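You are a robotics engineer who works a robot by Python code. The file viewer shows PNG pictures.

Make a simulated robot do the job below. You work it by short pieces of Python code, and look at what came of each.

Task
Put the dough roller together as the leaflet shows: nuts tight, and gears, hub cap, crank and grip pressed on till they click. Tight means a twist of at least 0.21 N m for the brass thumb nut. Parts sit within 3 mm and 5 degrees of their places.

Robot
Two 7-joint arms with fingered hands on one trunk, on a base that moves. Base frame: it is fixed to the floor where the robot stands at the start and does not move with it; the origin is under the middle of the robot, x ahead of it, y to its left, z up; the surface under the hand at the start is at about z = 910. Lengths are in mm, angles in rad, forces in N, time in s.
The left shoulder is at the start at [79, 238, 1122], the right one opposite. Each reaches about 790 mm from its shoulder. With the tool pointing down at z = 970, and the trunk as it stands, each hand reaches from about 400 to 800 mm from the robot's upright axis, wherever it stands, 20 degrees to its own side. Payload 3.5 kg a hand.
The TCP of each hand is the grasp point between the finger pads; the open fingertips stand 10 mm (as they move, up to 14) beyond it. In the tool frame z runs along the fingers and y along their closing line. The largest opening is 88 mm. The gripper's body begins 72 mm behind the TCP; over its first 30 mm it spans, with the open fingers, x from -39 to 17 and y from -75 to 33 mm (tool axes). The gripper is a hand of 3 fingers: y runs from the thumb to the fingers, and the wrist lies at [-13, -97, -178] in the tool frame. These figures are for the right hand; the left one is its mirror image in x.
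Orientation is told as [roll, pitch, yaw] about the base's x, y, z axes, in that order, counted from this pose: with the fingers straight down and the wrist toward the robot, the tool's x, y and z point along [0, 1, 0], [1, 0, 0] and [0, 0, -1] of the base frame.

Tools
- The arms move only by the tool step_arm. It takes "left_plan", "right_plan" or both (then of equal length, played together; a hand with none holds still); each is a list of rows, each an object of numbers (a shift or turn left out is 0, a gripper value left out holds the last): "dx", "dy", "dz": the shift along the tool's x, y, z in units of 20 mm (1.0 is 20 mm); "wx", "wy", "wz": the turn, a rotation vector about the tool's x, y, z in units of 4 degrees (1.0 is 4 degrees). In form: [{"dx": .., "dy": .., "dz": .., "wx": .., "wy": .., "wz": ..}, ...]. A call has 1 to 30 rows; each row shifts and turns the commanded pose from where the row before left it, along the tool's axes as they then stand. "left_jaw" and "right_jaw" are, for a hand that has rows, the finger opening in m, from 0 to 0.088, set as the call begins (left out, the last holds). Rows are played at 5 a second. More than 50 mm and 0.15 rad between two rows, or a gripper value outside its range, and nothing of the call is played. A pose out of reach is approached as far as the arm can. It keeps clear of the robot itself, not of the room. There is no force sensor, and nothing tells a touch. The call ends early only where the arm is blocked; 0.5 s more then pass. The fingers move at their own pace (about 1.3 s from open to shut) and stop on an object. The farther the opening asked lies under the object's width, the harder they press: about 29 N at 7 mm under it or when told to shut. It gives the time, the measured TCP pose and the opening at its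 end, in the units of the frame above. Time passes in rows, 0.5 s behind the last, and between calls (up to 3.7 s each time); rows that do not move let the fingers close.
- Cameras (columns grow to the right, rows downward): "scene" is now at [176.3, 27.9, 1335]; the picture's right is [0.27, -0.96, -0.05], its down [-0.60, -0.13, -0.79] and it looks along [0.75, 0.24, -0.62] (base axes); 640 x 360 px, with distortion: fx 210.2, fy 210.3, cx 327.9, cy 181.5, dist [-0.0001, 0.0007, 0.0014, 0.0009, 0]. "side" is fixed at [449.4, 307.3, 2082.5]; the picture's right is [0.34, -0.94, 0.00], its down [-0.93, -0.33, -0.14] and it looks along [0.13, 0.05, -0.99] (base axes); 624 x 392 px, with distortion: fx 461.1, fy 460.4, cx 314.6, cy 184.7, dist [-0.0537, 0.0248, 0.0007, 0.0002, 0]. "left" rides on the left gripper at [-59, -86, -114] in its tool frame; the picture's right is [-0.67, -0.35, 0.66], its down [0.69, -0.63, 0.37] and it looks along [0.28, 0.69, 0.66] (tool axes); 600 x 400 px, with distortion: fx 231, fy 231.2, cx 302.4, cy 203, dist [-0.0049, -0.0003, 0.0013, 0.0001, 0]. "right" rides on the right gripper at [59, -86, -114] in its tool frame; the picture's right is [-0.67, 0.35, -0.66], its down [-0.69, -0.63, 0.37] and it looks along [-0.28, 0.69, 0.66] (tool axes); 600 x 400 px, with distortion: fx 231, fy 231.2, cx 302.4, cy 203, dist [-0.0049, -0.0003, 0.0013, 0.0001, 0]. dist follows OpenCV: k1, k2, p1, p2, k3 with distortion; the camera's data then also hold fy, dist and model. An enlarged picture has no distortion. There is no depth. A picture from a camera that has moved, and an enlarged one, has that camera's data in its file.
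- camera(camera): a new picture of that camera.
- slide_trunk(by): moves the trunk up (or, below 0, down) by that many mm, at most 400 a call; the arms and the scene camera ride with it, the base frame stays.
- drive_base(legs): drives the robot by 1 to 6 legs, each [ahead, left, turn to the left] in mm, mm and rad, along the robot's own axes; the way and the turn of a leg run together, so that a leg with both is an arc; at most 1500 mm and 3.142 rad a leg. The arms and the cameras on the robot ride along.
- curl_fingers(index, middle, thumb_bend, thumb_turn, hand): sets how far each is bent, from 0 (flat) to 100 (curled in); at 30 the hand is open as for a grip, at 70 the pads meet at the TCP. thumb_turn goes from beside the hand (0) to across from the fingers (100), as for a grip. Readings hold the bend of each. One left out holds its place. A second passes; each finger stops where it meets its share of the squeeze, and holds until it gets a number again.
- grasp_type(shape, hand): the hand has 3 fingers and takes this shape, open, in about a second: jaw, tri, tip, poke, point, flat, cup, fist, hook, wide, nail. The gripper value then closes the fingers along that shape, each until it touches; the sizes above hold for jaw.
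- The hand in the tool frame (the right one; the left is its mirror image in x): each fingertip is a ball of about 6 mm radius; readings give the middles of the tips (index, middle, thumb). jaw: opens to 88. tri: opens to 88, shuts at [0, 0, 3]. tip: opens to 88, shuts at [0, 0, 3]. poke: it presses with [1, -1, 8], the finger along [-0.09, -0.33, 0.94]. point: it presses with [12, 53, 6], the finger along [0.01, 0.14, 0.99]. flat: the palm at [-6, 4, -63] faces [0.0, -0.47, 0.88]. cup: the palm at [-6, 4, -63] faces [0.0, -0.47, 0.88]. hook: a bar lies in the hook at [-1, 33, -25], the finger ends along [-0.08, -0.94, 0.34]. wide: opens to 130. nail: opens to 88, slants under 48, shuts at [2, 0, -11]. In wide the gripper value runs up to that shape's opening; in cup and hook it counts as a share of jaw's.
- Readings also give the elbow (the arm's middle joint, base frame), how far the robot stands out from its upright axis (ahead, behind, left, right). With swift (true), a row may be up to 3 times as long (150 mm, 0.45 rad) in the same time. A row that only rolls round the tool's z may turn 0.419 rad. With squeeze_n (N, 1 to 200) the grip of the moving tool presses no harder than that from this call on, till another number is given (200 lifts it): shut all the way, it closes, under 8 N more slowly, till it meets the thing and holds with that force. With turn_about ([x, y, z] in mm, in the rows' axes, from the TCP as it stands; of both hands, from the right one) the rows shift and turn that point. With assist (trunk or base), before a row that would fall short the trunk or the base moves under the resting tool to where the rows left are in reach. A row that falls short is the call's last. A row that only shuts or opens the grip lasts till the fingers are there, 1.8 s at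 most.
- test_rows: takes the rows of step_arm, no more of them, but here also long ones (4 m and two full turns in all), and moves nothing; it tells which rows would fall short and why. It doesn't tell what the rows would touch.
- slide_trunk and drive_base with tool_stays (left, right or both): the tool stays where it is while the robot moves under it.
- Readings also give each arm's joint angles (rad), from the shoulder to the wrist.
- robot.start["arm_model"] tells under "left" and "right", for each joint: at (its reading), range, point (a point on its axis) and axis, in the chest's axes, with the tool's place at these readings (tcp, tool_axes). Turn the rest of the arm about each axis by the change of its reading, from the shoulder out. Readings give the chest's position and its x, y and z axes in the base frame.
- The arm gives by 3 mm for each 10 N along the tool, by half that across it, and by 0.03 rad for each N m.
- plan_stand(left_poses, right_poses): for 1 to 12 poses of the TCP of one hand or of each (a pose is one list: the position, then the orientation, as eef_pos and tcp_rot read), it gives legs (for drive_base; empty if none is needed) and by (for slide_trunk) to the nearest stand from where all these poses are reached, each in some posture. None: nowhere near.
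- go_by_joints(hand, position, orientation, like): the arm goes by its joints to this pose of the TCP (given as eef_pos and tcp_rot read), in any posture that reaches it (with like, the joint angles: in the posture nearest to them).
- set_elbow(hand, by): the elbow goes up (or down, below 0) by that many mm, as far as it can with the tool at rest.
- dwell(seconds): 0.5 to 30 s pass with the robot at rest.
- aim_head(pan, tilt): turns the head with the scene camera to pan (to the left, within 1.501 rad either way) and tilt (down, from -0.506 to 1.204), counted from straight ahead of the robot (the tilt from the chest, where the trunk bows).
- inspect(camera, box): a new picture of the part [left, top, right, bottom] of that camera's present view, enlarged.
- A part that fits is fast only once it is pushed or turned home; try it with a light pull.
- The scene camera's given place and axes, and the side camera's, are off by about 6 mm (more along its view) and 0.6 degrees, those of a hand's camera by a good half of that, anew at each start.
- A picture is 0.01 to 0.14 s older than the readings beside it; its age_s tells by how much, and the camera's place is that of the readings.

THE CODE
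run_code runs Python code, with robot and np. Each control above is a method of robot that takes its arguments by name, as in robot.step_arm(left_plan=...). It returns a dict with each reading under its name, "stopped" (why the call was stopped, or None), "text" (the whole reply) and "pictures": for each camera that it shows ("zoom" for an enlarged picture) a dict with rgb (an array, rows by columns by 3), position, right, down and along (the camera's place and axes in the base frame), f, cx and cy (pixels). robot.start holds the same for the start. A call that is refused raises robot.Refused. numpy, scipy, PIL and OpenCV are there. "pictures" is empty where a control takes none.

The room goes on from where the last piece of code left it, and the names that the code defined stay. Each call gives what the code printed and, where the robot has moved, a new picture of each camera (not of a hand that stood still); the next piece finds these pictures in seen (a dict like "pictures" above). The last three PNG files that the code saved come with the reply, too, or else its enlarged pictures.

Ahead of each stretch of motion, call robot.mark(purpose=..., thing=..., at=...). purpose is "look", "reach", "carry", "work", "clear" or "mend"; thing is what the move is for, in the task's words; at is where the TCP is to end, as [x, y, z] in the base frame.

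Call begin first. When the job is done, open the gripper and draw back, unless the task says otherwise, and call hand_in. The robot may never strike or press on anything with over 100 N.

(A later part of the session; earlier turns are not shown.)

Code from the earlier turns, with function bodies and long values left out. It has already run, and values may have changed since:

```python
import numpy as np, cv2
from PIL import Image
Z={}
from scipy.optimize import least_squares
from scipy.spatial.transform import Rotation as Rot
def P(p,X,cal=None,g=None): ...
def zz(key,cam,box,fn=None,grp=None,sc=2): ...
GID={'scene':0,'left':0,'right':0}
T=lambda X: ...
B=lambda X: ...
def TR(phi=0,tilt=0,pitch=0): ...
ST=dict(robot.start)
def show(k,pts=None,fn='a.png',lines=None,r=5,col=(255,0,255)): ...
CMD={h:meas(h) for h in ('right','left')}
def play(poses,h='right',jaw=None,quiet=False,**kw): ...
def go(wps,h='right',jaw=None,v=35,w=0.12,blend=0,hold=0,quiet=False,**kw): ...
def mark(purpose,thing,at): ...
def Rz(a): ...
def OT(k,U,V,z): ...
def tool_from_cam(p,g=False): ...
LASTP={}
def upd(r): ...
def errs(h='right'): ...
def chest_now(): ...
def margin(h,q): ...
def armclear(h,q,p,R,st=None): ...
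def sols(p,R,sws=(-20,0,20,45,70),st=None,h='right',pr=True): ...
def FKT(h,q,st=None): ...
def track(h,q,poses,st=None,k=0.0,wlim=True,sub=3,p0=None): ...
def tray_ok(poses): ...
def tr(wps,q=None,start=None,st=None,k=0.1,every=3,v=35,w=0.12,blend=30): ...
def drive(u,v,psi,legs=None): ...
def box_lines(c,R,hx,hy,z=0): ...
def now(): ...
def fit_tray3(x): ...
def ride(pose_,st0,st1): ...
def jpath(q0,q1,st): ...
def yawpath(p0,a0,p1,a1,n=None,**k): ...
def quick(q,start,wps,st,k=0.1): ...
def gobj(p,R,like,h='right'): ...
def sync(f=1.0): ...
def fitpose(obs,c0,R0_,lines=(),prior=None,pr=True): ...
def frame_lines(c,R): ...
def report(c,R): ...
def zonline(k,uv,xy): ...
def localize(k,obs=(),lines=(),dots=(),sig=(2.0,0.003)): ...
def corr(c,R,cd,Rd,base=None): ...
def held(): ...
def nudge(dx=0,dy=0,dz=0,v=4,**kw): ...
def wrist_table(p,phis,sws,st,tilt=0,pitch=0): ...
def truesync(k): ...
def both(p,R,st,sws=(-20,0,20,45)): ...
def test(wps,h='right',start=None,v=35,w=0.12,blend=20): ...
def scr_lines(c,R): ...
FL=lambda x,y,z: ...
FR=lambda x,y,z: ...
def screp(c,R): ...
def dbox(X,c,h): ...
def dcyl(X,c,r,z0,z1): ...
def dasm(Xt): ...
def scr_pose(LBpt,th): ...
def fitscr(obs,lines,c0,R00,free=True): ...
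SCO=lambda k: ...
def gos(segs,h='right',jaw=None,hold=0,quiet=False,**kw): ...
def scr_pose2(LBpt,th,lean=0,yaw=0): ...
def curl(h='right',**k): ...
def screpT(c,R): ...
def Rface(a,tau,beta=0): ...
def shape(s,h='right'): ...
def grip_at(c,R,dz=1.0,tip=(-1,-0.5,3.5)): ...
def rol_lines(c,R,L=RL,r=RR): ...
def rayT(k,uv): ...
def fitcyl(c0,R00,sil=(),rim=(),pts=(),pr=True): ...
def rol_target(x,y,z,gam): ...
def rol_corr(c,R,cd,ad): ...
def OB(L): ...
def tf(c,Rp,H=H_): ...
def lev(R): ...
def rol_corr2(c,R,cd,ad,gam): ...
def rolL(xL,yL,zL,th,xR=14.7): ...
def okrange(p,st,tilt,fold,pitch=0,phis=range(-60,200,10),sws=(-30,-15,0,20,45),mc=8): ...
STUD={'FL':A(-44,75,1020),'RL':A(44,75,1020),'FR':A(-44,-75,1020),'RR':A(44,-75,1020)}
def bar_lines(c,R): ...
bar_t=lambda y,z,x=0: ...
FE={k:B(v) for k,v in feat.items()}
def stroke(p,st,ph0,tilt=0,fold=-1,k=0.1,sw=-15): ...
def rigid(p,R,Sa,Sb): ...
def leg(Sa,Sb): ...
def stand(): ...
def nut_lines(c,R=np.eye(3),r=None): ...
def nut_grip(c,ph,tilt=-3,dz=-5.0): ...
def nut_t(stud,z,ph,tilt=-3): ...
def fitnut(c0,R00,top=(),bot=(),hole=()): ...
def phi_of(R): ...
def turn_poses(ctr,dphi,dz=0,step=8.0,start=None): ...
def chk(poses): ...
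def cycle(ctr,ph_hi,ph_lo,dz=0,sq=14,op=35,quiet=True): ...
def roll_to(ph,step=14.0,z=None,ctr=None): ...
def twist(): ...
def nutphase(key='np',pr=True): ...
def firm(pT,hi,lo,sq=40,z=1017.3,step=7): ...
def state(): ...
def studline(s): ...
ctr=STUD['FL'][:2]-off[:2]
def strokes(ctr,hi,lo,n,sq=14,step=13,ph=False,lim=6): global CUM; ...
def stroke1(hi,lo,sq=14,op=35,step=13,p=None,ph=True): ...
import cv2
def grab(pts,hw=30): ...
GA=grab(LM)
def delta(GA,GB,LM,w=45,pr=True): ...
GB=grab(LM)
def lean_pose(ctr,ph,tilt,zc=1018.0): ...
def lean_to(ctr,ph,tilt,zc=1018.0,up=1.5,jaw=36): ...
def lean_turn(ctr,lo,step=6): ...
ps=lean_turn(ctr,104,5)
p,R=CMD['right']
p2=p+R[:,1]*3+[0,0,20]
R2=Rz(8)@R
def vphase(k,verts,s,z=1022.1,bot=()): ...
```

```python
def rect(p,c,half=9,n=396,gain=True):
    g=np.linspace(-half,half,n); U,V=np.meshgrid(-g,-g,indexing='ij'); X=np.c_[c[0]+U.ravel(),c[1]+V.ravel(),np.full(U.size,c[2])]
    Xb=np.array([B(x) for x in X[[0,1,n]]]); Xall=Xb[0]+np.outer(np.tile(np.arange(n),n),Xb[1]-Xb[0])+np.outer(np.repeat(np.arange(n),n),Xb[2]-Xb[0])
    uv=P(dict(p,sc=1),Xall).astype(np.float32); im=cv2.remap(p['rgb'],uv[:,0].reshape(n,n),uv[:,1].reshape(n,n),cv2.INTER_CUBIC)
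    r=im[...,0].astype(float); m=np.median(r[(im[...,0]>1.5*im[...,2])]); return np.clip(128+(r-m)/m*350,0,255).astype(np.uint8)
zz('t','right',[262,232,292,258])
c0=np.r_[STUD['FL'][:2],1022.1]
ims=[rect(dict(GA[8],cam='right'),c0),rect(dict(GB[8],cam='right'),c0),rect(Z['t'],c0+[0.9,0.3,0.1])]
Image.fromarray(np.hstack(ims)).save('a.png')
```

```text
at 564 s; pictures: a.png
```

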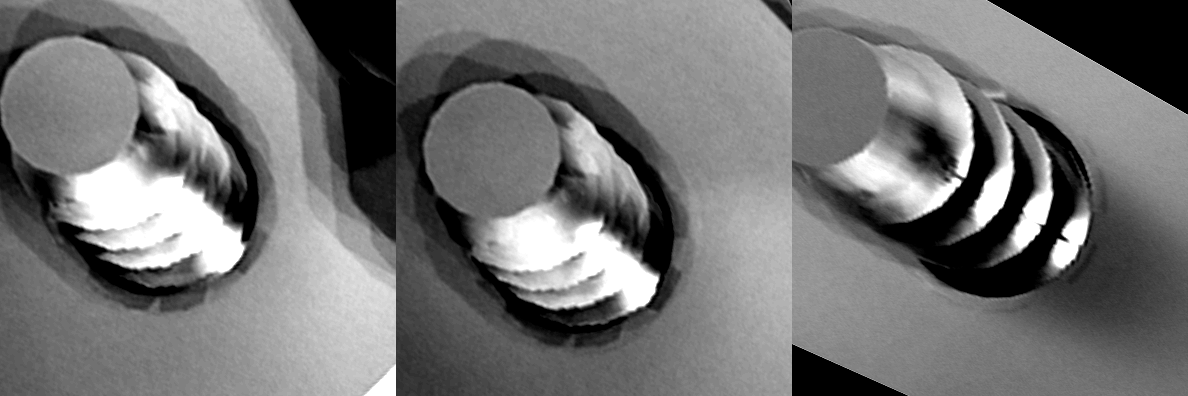

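```python
print({k:v for k,v in ST.items() if 'right' in k and k not in ('pictures','text')})
def off_pose(ctr,ph,z=1017.8,dx=-4.5):
    R=TR(ph,0); return np.r_[ctr[:2],z]-R@np.array([dx,0,0]),R
pw,Rw=off_pose(ctr,114)
wps=[(pw+[0,0,14],Rw),(pw,Rw)]; test(wps); tr(wps,every=2)
```

```text
{'right_eef_pos': [714.8, 526.8, 1038.8], 'right_tcp_rot': [-0.526, 0.003, 2.072], 'right_gripper_width': 35.4, 'right_shape': 'jaw', 'right_bend': [53.0, 53.0, 54.0, 100.0], 'right_fingertips': [[5.0, 25.1, 3.7], [-8.9, 24.9, 2.5], [0.1, -25.0, 3.4]], 'right_joint angles': [0.771, 1.529, -0.323, 1.627, 2.084, -1.199, -0.656], 'right_elbow': [586.1, 142.8, 1134.8], "right joints allow a turn about the tool's z of": [4.014, -3.665]}
6 rows: every row is in reach | hand clr 45
    k 0.0 e0.00 st0.15 c45 [1.2, 1.3, -0.6, 1.1, 2.5, -1.9, -0.5]
    k 0.1 e0.00 st0.15 c45 [1.2, 1.3, -0.6, 1.1, 2.5, -1.9, -0.4]
    k 0.3 e0.00 st0.16 c45 [1.1, 1.3, -0.5, 1.1, 2.5, -1.9, -0.4]
   0 [ 776.  434. 1038.] [0.84, 1.49, -0.36, 1.56, 2.13, -1.3, -0.64] e 0.0 sw -12 elb [ 608.   81. 1125.] clr 45
   2 [ 775.  433. 1035.] [1.02, 1.4, -0.46, 1.34, 2.34, -1.6, -0.54] e 0.0 sw -17 elb [ 618.  116. 1124.] clr 65
   4 [ 774.  431. 1029.] [1.18, 1.29, -0.56, 1.08, 2.53, -1.9, -0.43] e 0.0 sw -20 elb [ 624.  157. 1125.] clr 49
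   5 [ 774.  431. 1018.] [1.15, 1.28, -0.55, 1.07, 2.52, -1.89, -0.44] e 0.0 sw -20 elb [ 624.  157. 1119.] clr 47
   maxerr 0.0 maxstep 0.15 minclr 45
at 564 s; pictures: scene, side
```

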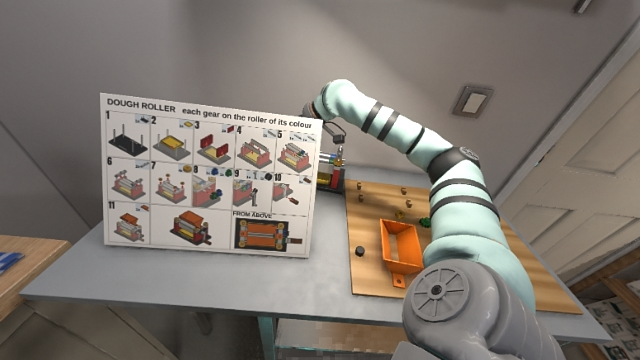

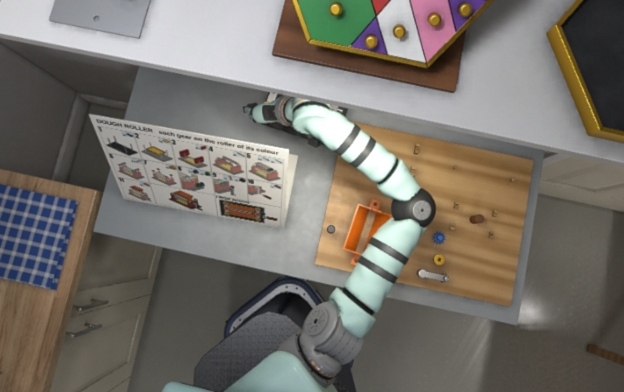

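```python
pw,Rw=off_pose(ctr,114,dx=-4.0)
mark('work','brass nut (front left)',pw)
go([(pw+[0,0,14],Rw),(pw,Rw)],v=12,w=0.13,blend=4,squeeze_n=40,quiet=True)
state()
LM=[]
curl(middle=69,thumb_bend=69)
state()
```

```text
35.4 [[5.0, 25.1, 3.7], [-8.9, 24.9, 2.5], [0.1, -25.0, 3.4]] tw -0.1 err tool [-0.5 -2.6 -0.5] [ 0.2  0.  -0.7] -0.52
   nut: world phase 23.5 tool phase 0.2 in tool [-7.8  4.4 -3.4] med res 1.3
567.4 [53.0, 54.0, 69.0, 100.0] [[5.0, 25.1, 3.7], [-10.1, 18.3, 8.1], [2.8, -11.7, 4.2]] 21.6 None
21.6 [[5.0, 25.1, 3.7], [-10.1, 18.3, 8.1], [2.8, -11.7, 4.2]] tw -5.7 err tool [-0.5 -2.2 -2.2] [ 0.1 -0.  -0.5] -0.52
   nut: world phase 23.9 tool phase 0.4 in tool [-8.9  5.9  0. ] med res 20.3
at 567 s; pictures: scene, right, side, 1087_zoom.png, 1090_zoom.png
```

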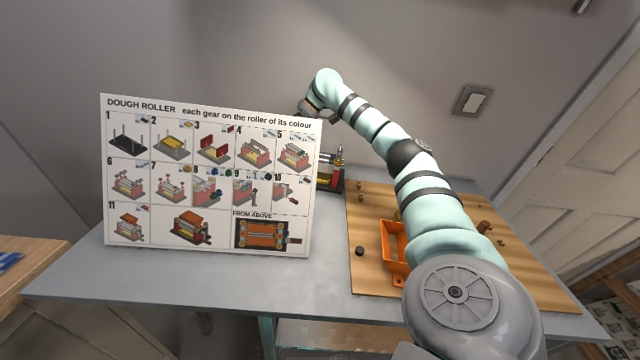

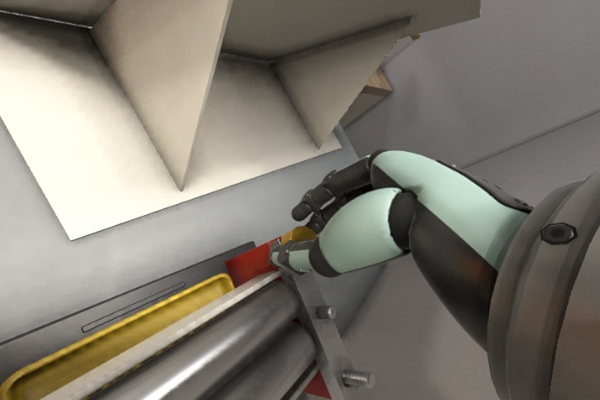

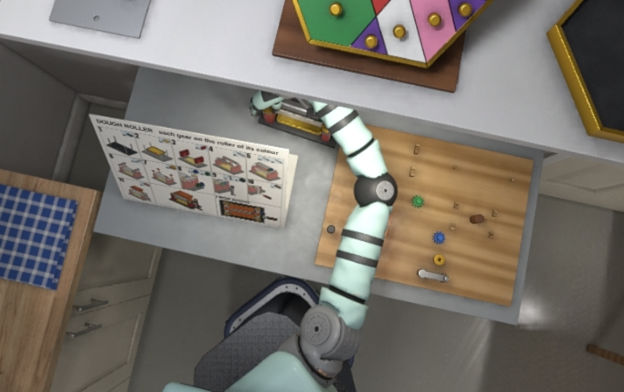

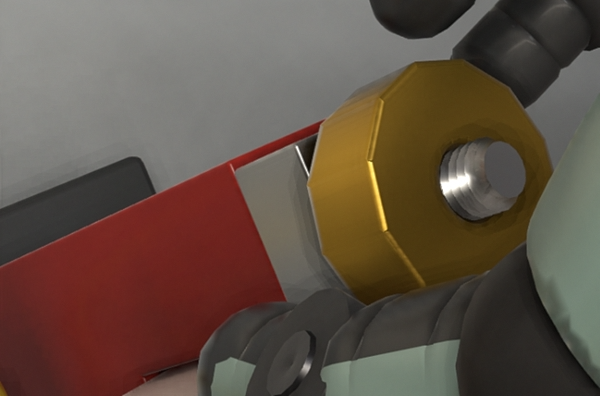

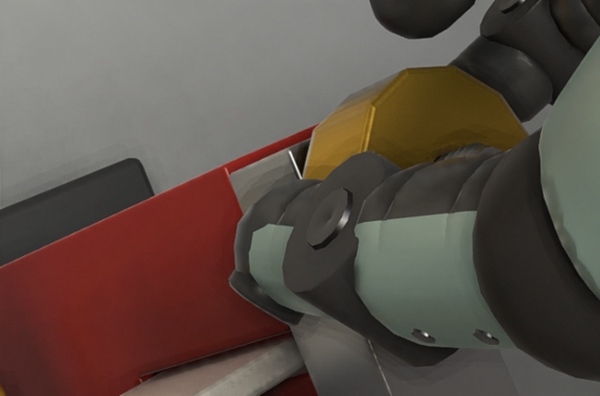

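```python
p,R=CMD['right']; d=R@np.array([-1.0,2.0,0]); ctr2=ctr+d[:2]
ps=turn_poses(ctr2,-20,step=5,start=(p+d,R)); play(ps,quiet=True)
print(ST['right_bend'],ST['right_fingertips'],errs())
zz('n1','right',[260,215,335,265]); show('n1',FE,'a.png')
```

```text
[53.0, 56.0, 68.0, 100.0] [[5.0, 25.1, 3.7], [-9.1, 18.7, 8.1], [-2.0, -14.9, 3.4]] (array([-1. , -1.5,  1. ]), array([-0. , -0.1, -0.3]))
at 569 s; pictures: scene, right, side, a.png
```

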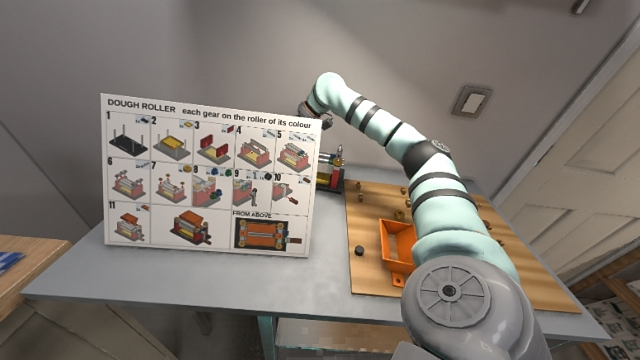

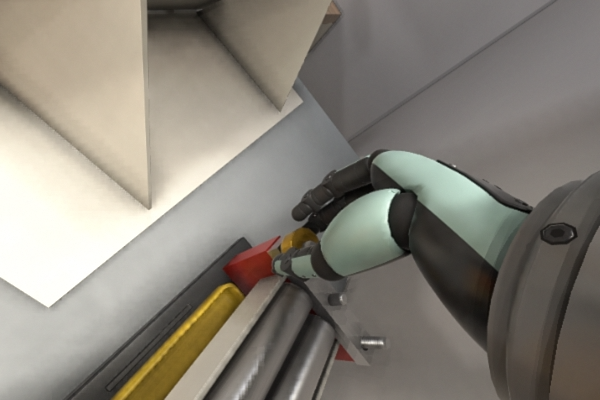

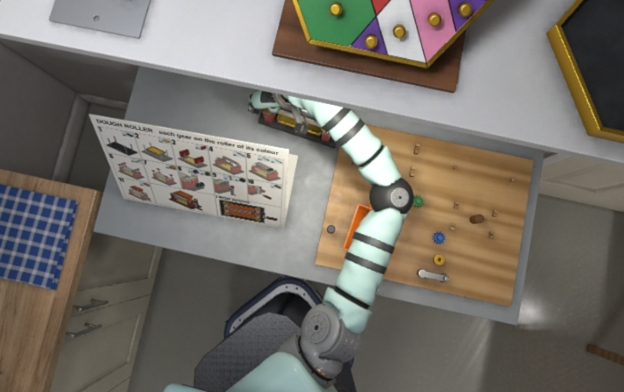

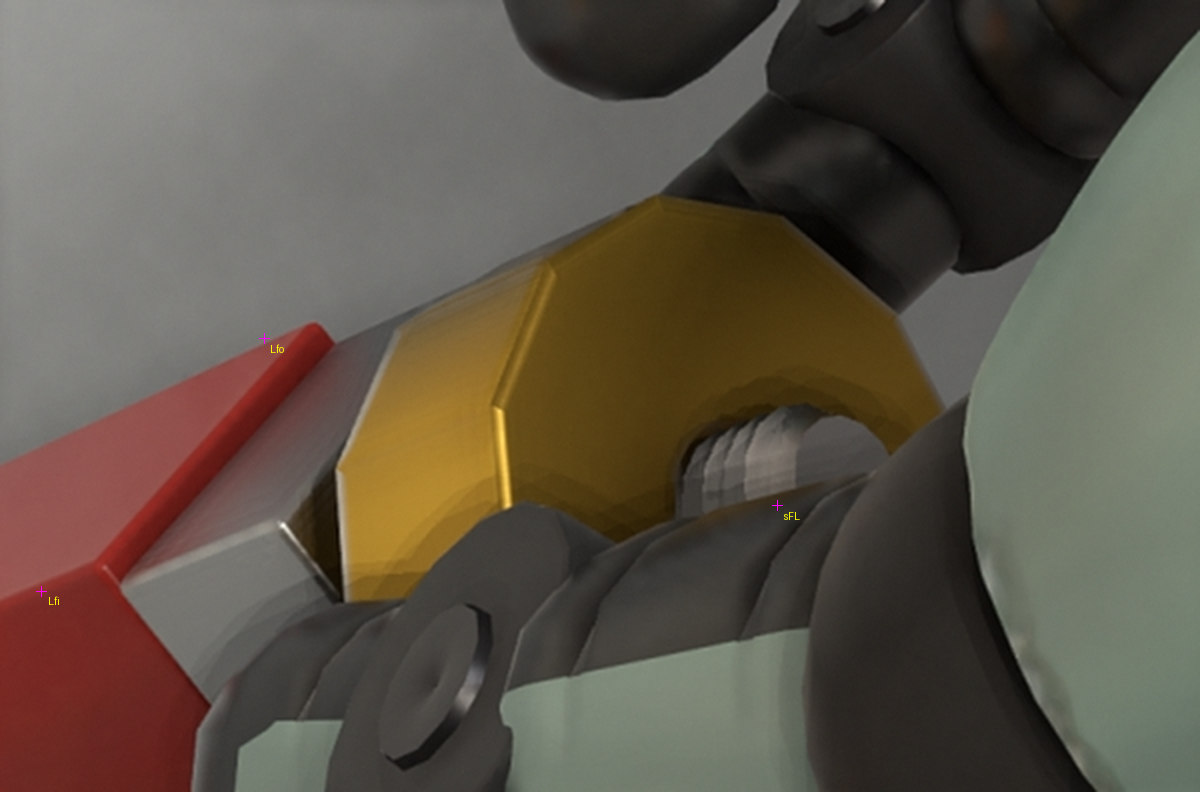

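```python
localize('n1',[('n1',(315,322),T(FE['Lfo'])),('n1',(100,565),T(FE['Lfi']))])
vphase('n1',[(658,195),(548,266),(498,407),(782,216),(897,316)],'FL',bot=[(398,332),(338,472)])
pt,Rt=tool_from_cam('n1',True); print('nut in tool',Rt.T@(np.r_[STUD['FL'][:2],1022.1]-pt),'true-cmd',pt-CMD['right'][0])
```

```text
loc [-1.6 -3.3  0.8] [-0.03, 0.02, 0.1] res [-0. -1.  0.  1.]
n1 phase 24.4 c [-0.1 -1.1  2.2] rms 1.8
nut in tool [-7.9  2.1 -2.6] true-cmd [-2.8 -4.8  1.7]
at 569 s; pictures: none, as the robot has not moved
```

```python
curl(middle=80,thumb_bend=80); print(errs())
ps=turn_poses(ctr2,-12,step=5); play(ps,quiet=True)
print(ST['right_bend'],ST['right_fingertips'],errs())
zz('n1','right',[260,215,335,265]); show('n1',FE,'a.png')
```

```text
569.5 [53.0, 55.0, 67.0, 100.0] [[5.0, 25.1, 3.7], [-9.2, 20.5, 6.6], [0.4, -11.4, 3.4]] 22.1 None
(array([ 1.2, -4.3, -0.7]), array([-0.1, -0.1, -0.3]))
[53.0, 55.0, 67.0, 100.0] [[5.0, 25.1, 3.7], [-9.2, 20.5, 6.6], [-1.3, -13.4, 2.8]] (array([ 1.6, -4.3, -1.4]), array([-0.3,  0.2, -0.3]))
at 571 s; pictures: scene, right, side, a.png
```

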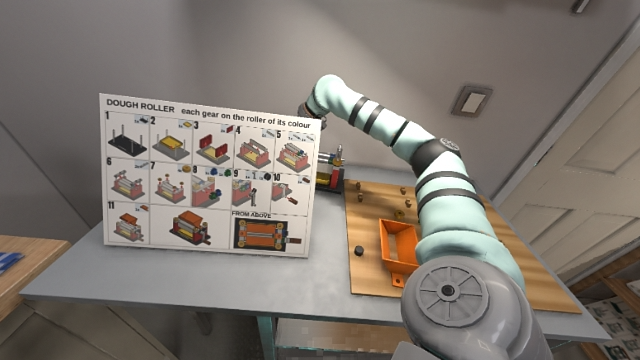

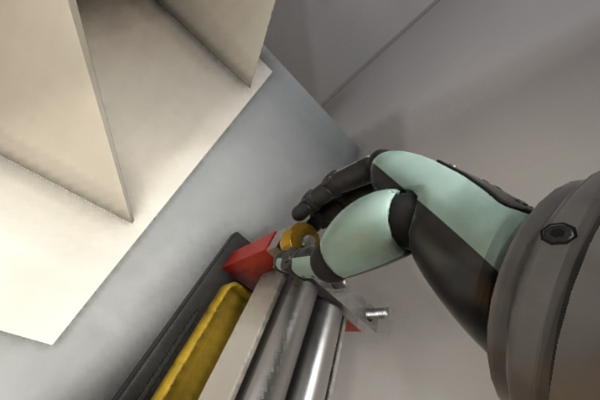

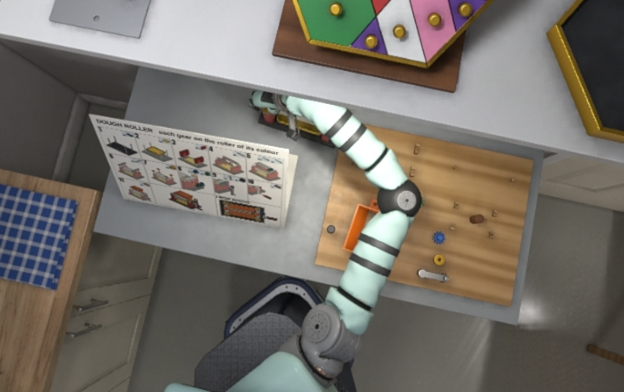

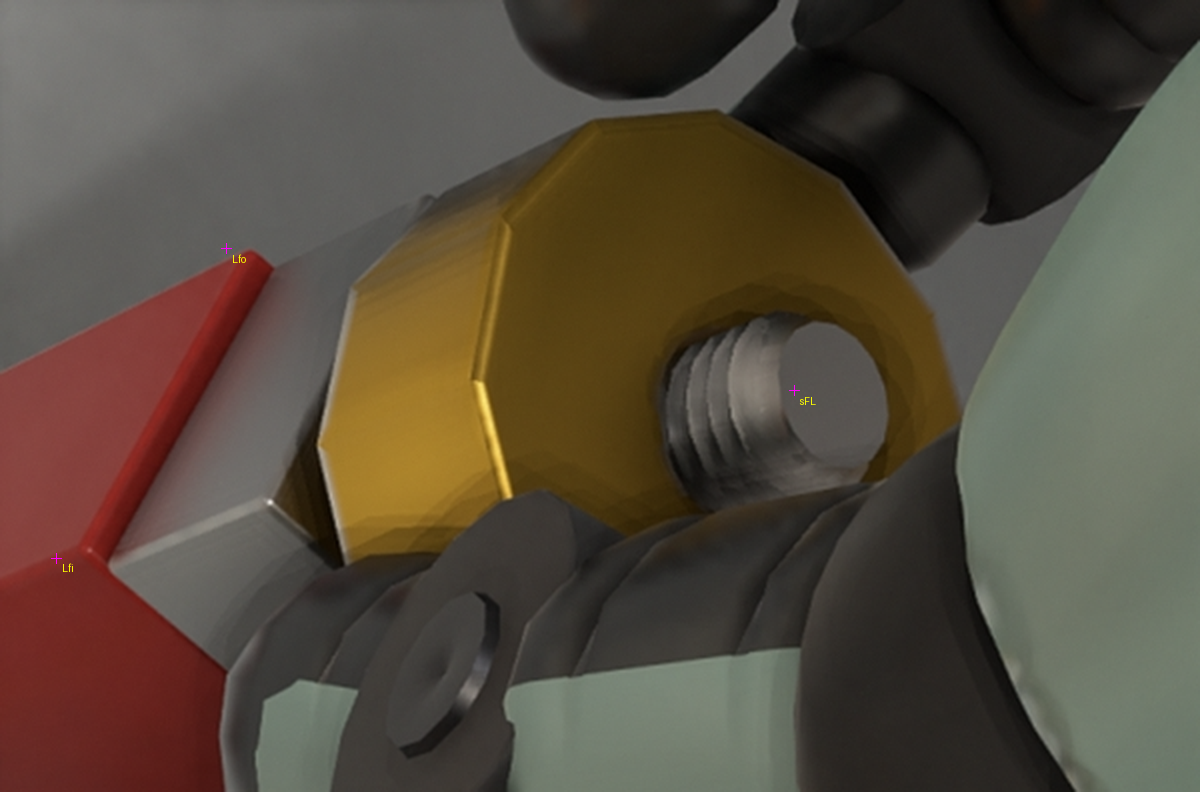

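```python
localize('n1',[('n1',(250,250),T(FE['Lfo'])),('n1',(84,548),T(FE['Lfi'])),('n1',(833,391),T(FE['sFL']))])
vphase('n1',[(592,120),(505,222),(478,381),(718,111),(840,183),(931,314)],'FL',bot=[(352,291),(320,446)])
pt,Rt=tool_from_cam('n1',True); print('nut in tool',Rt.T@(np.r_[STUD['FL'][:2],1022.1]-pt),'true-cmd',pt-CMD['right'][0], phi_of(CMD['right'][1]))
```

```text
loc [-1.  -0.5 -2. ] [0.1, -0.38, 0.23] res [ 3. -5. -0.  6. -3. -2.]
n1 phase 24.5 c [ 1.4  1.2 -1.6] rms 1.8
nut in tool [-3.7  1.9 -7.1] true-cmd [ 1.  -4.3 -2.8] 82.00000000000001
at 571 s; pictures: none, as the robot has not moved
```

```python
ps=turn_poses(ctr2,-17,step=5); chk(ps); play(ps,quiet=True)
print(ST['right_bend'],ST['right_fingertips'],errs())
zz('n1','right',[260,215,335,265]); show('n1',FE,'a.png')
```

```text
every row is in reach | clr 13 e 0.0 [1.03, 1.5, -0.64, 1.54, 1.95, -1.3, 0.41]
[53.0, 54.0, 67.0, 100.0] [[5.0, 25.1, 3.7], [-8.2, 20.3, 7.1], [-5.3, -13.1, 2.7]] (array([ 0.6, -2.9,  0.2]), array([ 0. ,  0.1, -0.2]))
at 572 s; pictures: scene, right, side, a.png
```

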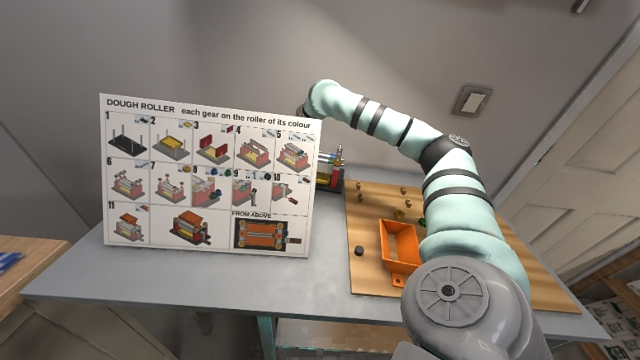

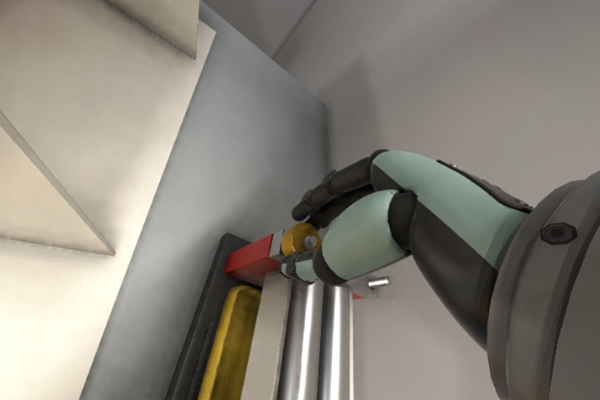

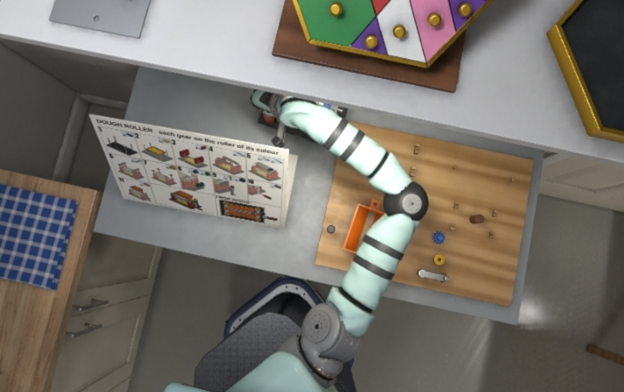

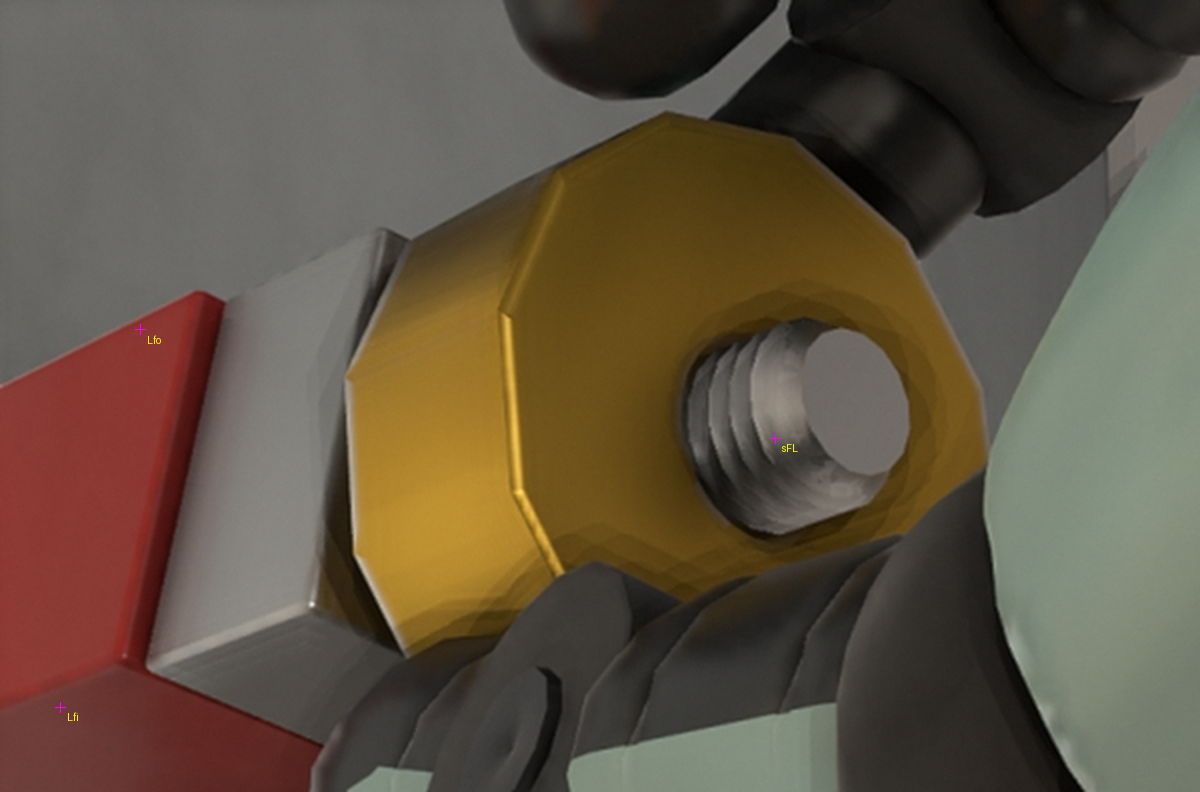

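```python
localize('n1',[('n1',(197,290),T(FE['Lfo'])),('n1',(124,657),T(FE['Lfi'])),('n1',(856,402),T(FE['sFL']))])
vphase('n1',[(667,112),(560,177),(504,315),(517,490),(795,138),(907,238),(981,390)],'FL',bot=[(412,240),(347,379),(356,552)])
LM=[(216,32,912),(195,57,912),(115,255,912),(226,233,927.6),(329,103,910),(271,59,910),(387,282,1027.6),(272,235,997.6),(225,272,927.6),(266,258,997.6)]
GA=grab(LM); SA=robot.camera(camera='scene')['pictures']['scene']; eA=errs(); chA=chest_now()
play([CMD['right']]*2,jaw=38,quiet=True)
GB=grab(LM); delta(GA,GB,LM); print(eA,errs()); SB=robot.camera(camera='scene')['pictures']['scene']
print(cv2.phaseCorrelate(cv2.cvtColor(SA['rgb'],cv2.COLOR_RGB2GRAY)[100:260,100:310].astype(np.float32),cv2.cvtColor(SB['rgb'],cv2.COLOR_RGB2GRAY)[100:260,100:310].astype(np.float32)))
print(ST['right_fingertips'])
zz('n2','right',[260,215,335,265]); show('n2',FE,'a.png')
```

```text
loc [-1.7 -0.6 -3.9] [-0.37, -0.51, 0.18] res [ 5. -4. -1.  8. -4. -4.]
n1 phase 24.5 c [ 1.5  0.7 -1.3] rms 2.6
shift(tool) [0.29, 3.53, -1.04] rot(tool) [-0.29, 0.02, 0.25] yaw -0.249 sd [0.13, 0.08, 0.17, 0.03, 0.07, 0.02] res [-0.1, 0.1, 0.1, -0.4, 0.4, -1.1, -0.2, 0.3, -0.8, -0.4, -0.4, 0.6, 1.0, 0.5, -0.3, 0.2, 0.3, -0.7, -0.5, 0.4]
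(array([ 0.6, -2.9,  0.2]), array([ 0. ,  0.1, -0.2])) (array([0.7, 1. , 0.7]), array([ 0.1,  0.1, -0.4]))
((0.7291445891789152, 0.05371810919456266), 1.0229373658144916)
[[5.1, 27.9, 3.3], [-7.9, 23.3, 6.8], [-7.0, -19.3, 3.4]]
at 573 s; pictures: scene, right, side, a.png
```

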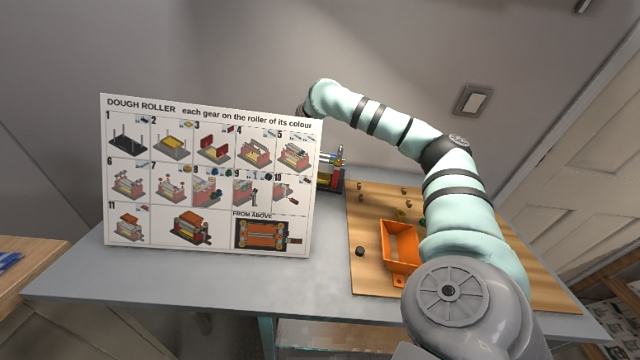

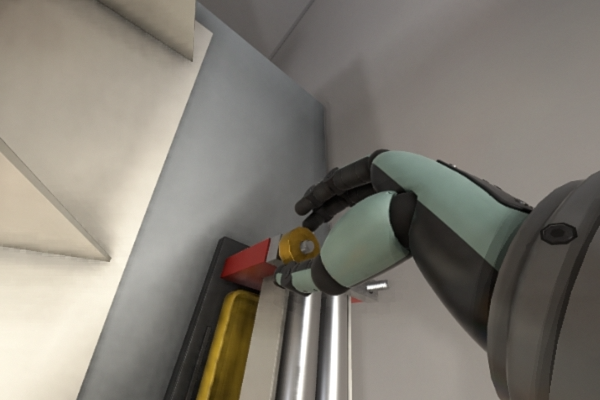

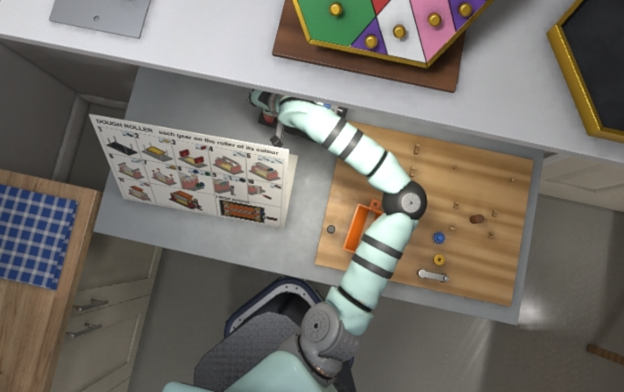

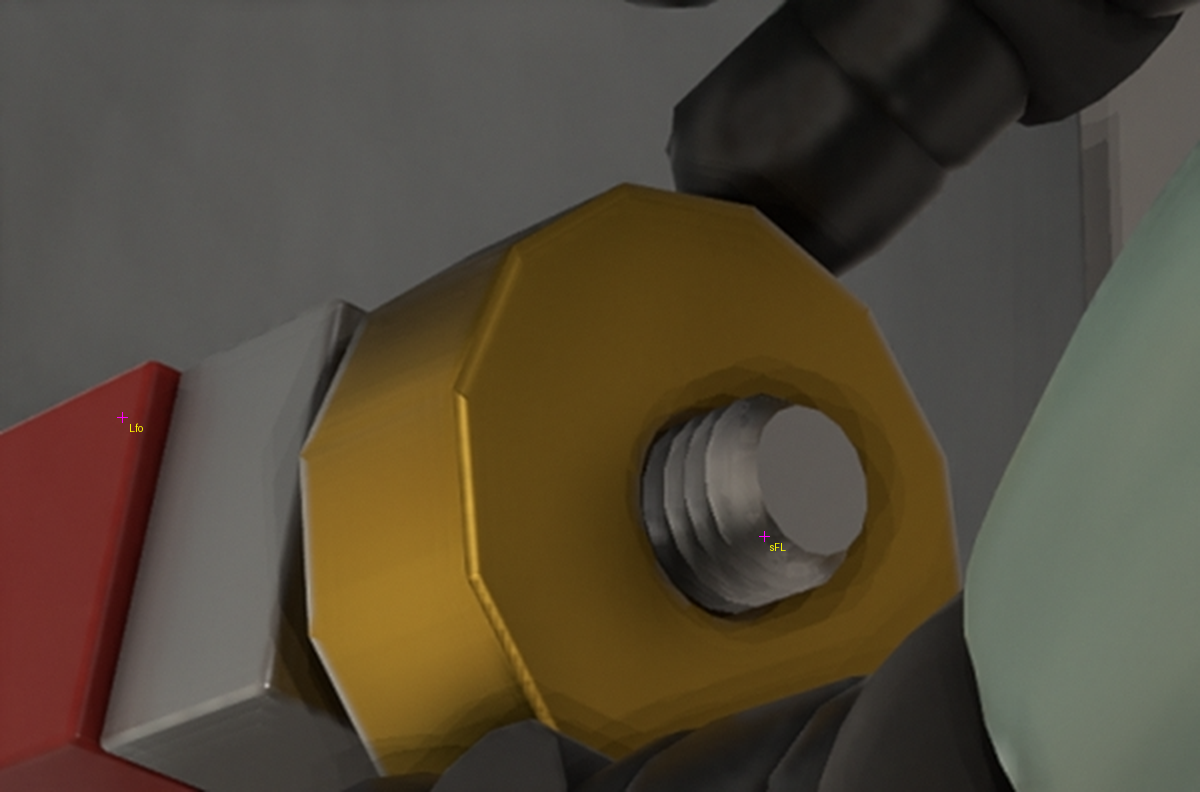

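```python
r=upd(robot.camera(camera='right')); print(ST['t'],ST['right_fingertips'],ST['right_bend'],ST['right_shape']); LASTP['t']=None
GB=grab(LM); delta(GA,GB,LM); print(eA,errs()); SB=robot.camera(camera='scene')['pictures']['scene']
print(cv2.phaseCorrelate(cv2.cvtColor(SA['rgb'],cv2.COLOR_RGB2GRAY)[100:260,100:310].astype(np.float32),cv2.cvtColor(SB['rgb'],cv2.COLOR_RGB2GRAY)[100:260,100:310].astype(np.float32)))
chB=chest_now(); print(chB[0]-chA[0],np.degrees(Rot.from_matrix(chB[1]@chA[1].T).as_rotvec()).round(2).tolist())
GID['right']+=1
zz('n2','right',[200,180,400,320]); show('n2',FE,'a.png')
```

```text
572.7 [[5.1, 27.9, 3.3], [-7.9, 23.3, 6.8], [-7.0, -19.3, 3.4]] [49.0, 51.0, 63.0, 100.0] jaw
shift(tool) [0.29, 3.53, -1.04] rot(tool) [-0.29, 0.02, 0.25] yaw -0.249 sd [0.13, 0.08, 0.17, 0.03, 0.07, 0.02] res [-0.1, 0.1, 0.1, -0.4, 0.4, -1.1, -0.1, 0.3, -0.8, -0.4, -0.4, 0.6, 1.0, 0.5, -0.3, 0.2, 0.3, -0.7, -0.5, 0.4]
(array([ 0.6, -2.9,  0.2]), array([ 0. ,  0.1, -0.2])) (array([0.7, 1. , 0.7]), array([ 0.1,  0.1, -0.4]))
((0.7333878577269246, 0.05639782252443126), 1.0241379572285547)
[0.6 1.1 0.5] [-0.1, 0.06, 0.02]
at 573 s; pictures: a.png
```

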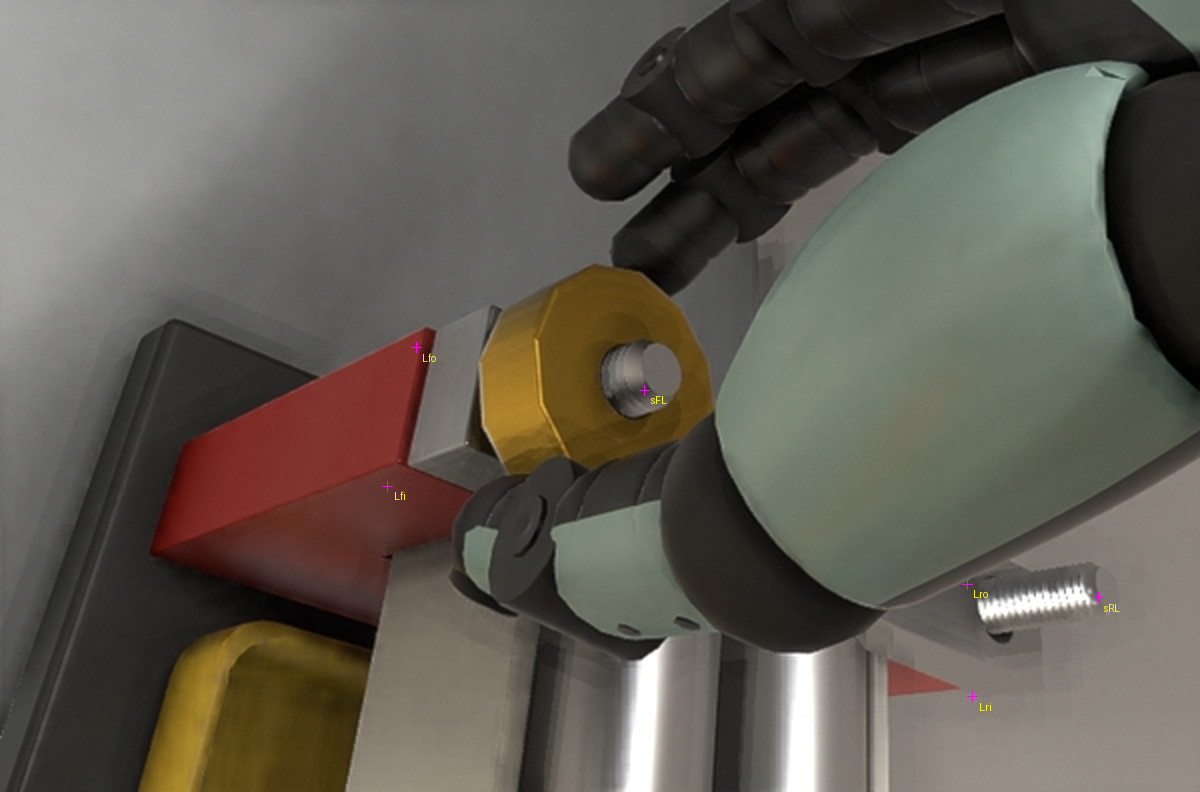

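```python
r=upd(robot.dwell(seconds=0.6)); GID['right']+=1; GID['scene']+=1; print(ST['t'],ST['right_fingertips'],ST['right_bend'],ST['right_shape'])
GB=grab(LM); delta(GA,GB,LM); print(eA,errs()); SB=robot.camera(camera='scene')['pictures']['scene']
print(cv2.phaseCorrelate(cv2.cvtColor(SA['rgb'],cv2.COLOR_RGB2GRAY)[100:260,100:310].astype(np.float32),cv2.cvtColor(SB['rgb'],cv2.COLOR_RGB2GRAY)[100:260,100:310].astype(np.float32)))
print(cv2.phaseCorrelate(cv2.cvtColor(SA['rgb'],cv2.COLOR_RGB2GRAY)[40:130,440:560].astype(np.float32),cv2.cvtColor(SB['rgb'],cv2.COLOR_RGB2GRAY)[40:130,440:560].astype(np.float32)))
for k in ('position','right','along'): print(np.round(SB[k]-SA[k],4).tolist())
zz('n2','right',[200,180,400,320]); show('n2',FE,'a.png')
zz('s','side',[250,80,360,150]); show('s',FE,'c.png')
```

```text
573.4 [[5.2, 29.0, 2.4], [-9.0, 25.6, 2.7], [-0.5, -25.4, 2.0]] [49.0, 52.0, 52.0, 100.0] jaw
shift(tool) [0.36, 3.33, -1.09] rot(tool) [-0.27, -0.02, 0.27] yaw -0.265 sd [0.12, 0.08, 0.15, 0.03, 0.06, 0.02] res [-0.2, -0.1, 0.1, -0.3, 0.3, -0.9, -0.1, 0.4, -0.7, -0.3, -0.2, 0.8, 0.7, 0.4, -0.2, -0.0, 0.3, -0.5, -0.5, 0.5]
(array([ 0.6, -2.9,  0.2]), array([ 0. ,  0.1, -0.2])) (array([0.6, 0.8, 0.7]), array([ 0.1,  0.1, -0.4]))
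((0.7258627089380667, 0.03656559472509002), 1.0252023509255161)
((0.7120485075492056, 0.27897086859493925), 0.9901009799815991)
[0.9, 2.7, -0.3]
[0.0001, 0.0003, 0.0019]
[-0.0004, -0.0012, -0.0007]
at 573 s; pictures: scene, right, side, a.png, c.png
```

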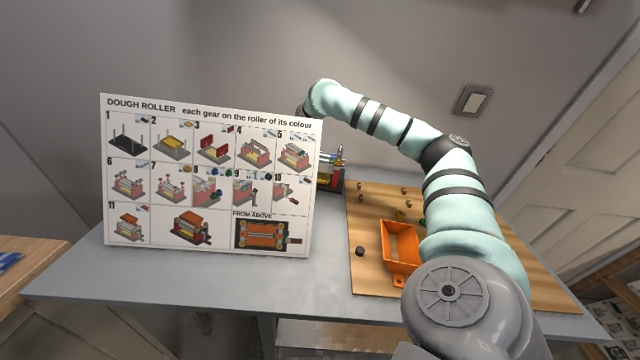

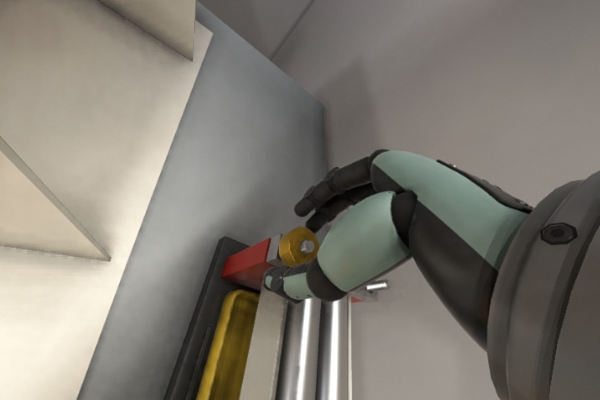

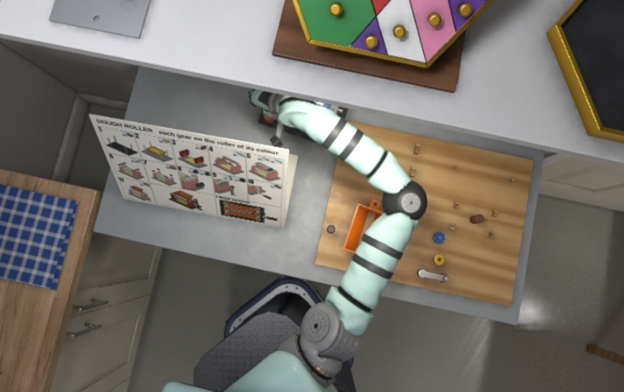

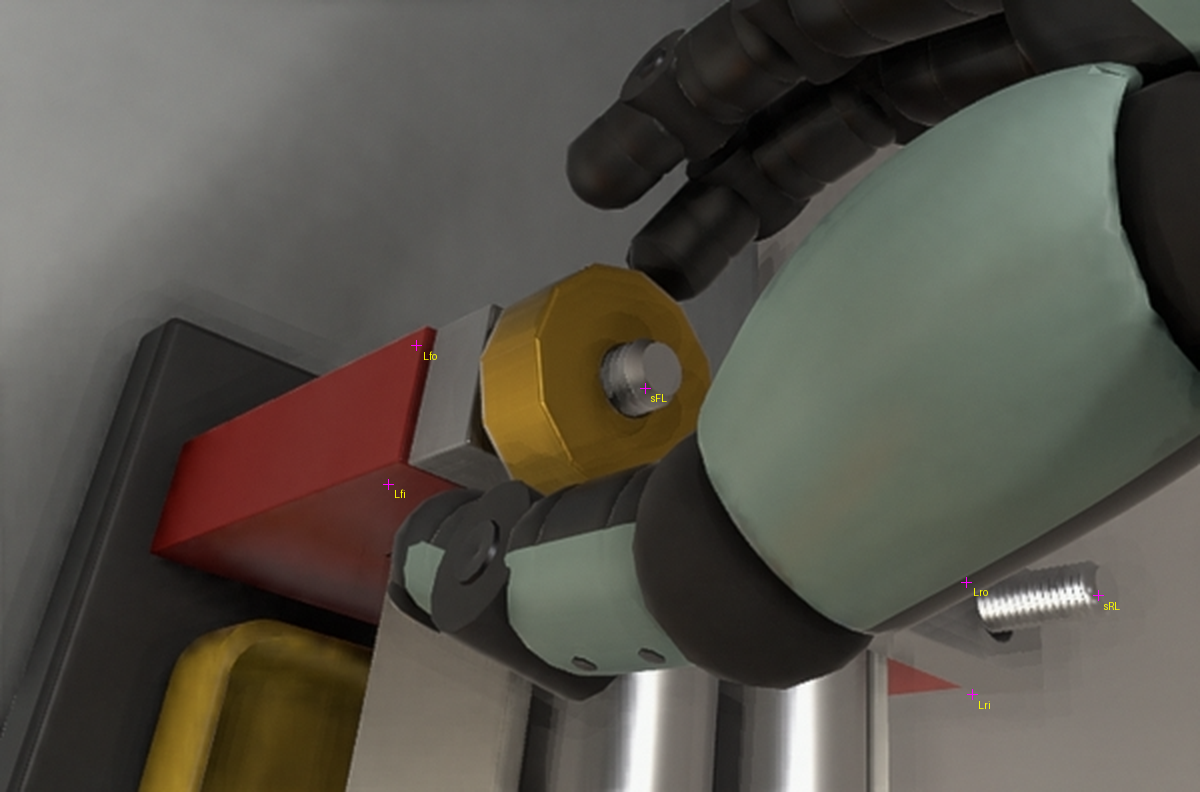

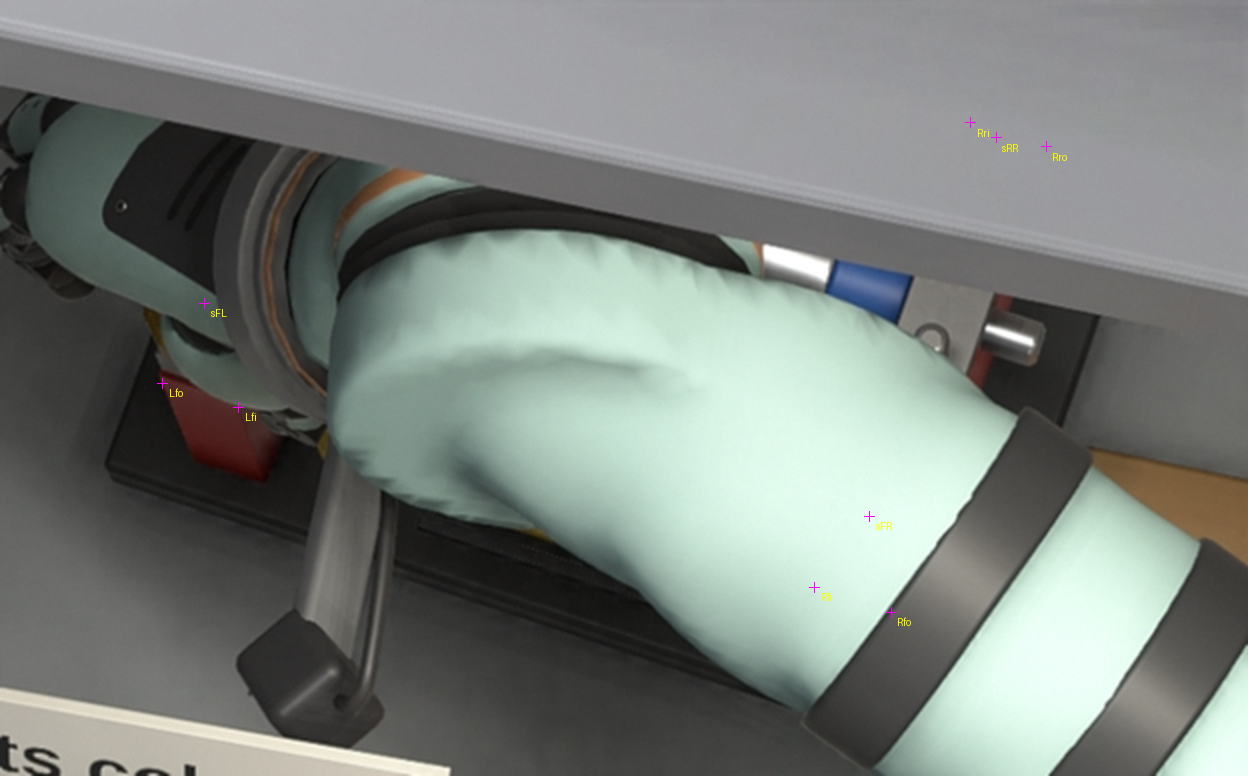

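```python
localize('n2',[('n2',(658,369),T(FE['sFL'])),('n2',(430,327),T(FE['Lfo'])),('n2',(402,462),T(FE['Lfi'])),('n2',(152,552),T(FE['Lfi'])-[0,0,70]),('n2',(960,689),T(FE['Lri'])),('n2',(1097,588),T(FE['sRL']))],sig=(3,0.004))
pt,Rt=tool_from_cam('n2',True); print('true-cmd',pt-CMD['right'][0],'nut in tool',Rt.T@(np.r_[STUD['FL'][:2],1022.1]-pt), ctr, ctr2)
show('n2',FE,'a.png')
```

```text
loc [-2.9 -4.   0.2] [-0.16, -0.58, 0.81] res [-2.  1.  1.  2.  0. -0. -2. -1.  8. -3. -4. -0.]
true-cmd [-1.9 -2.3  1.7] nut in tool [-6.7  1.  -2.5] [778.4 432.4] [778.5 434.7]
at 573 s; pictures: a.png
```

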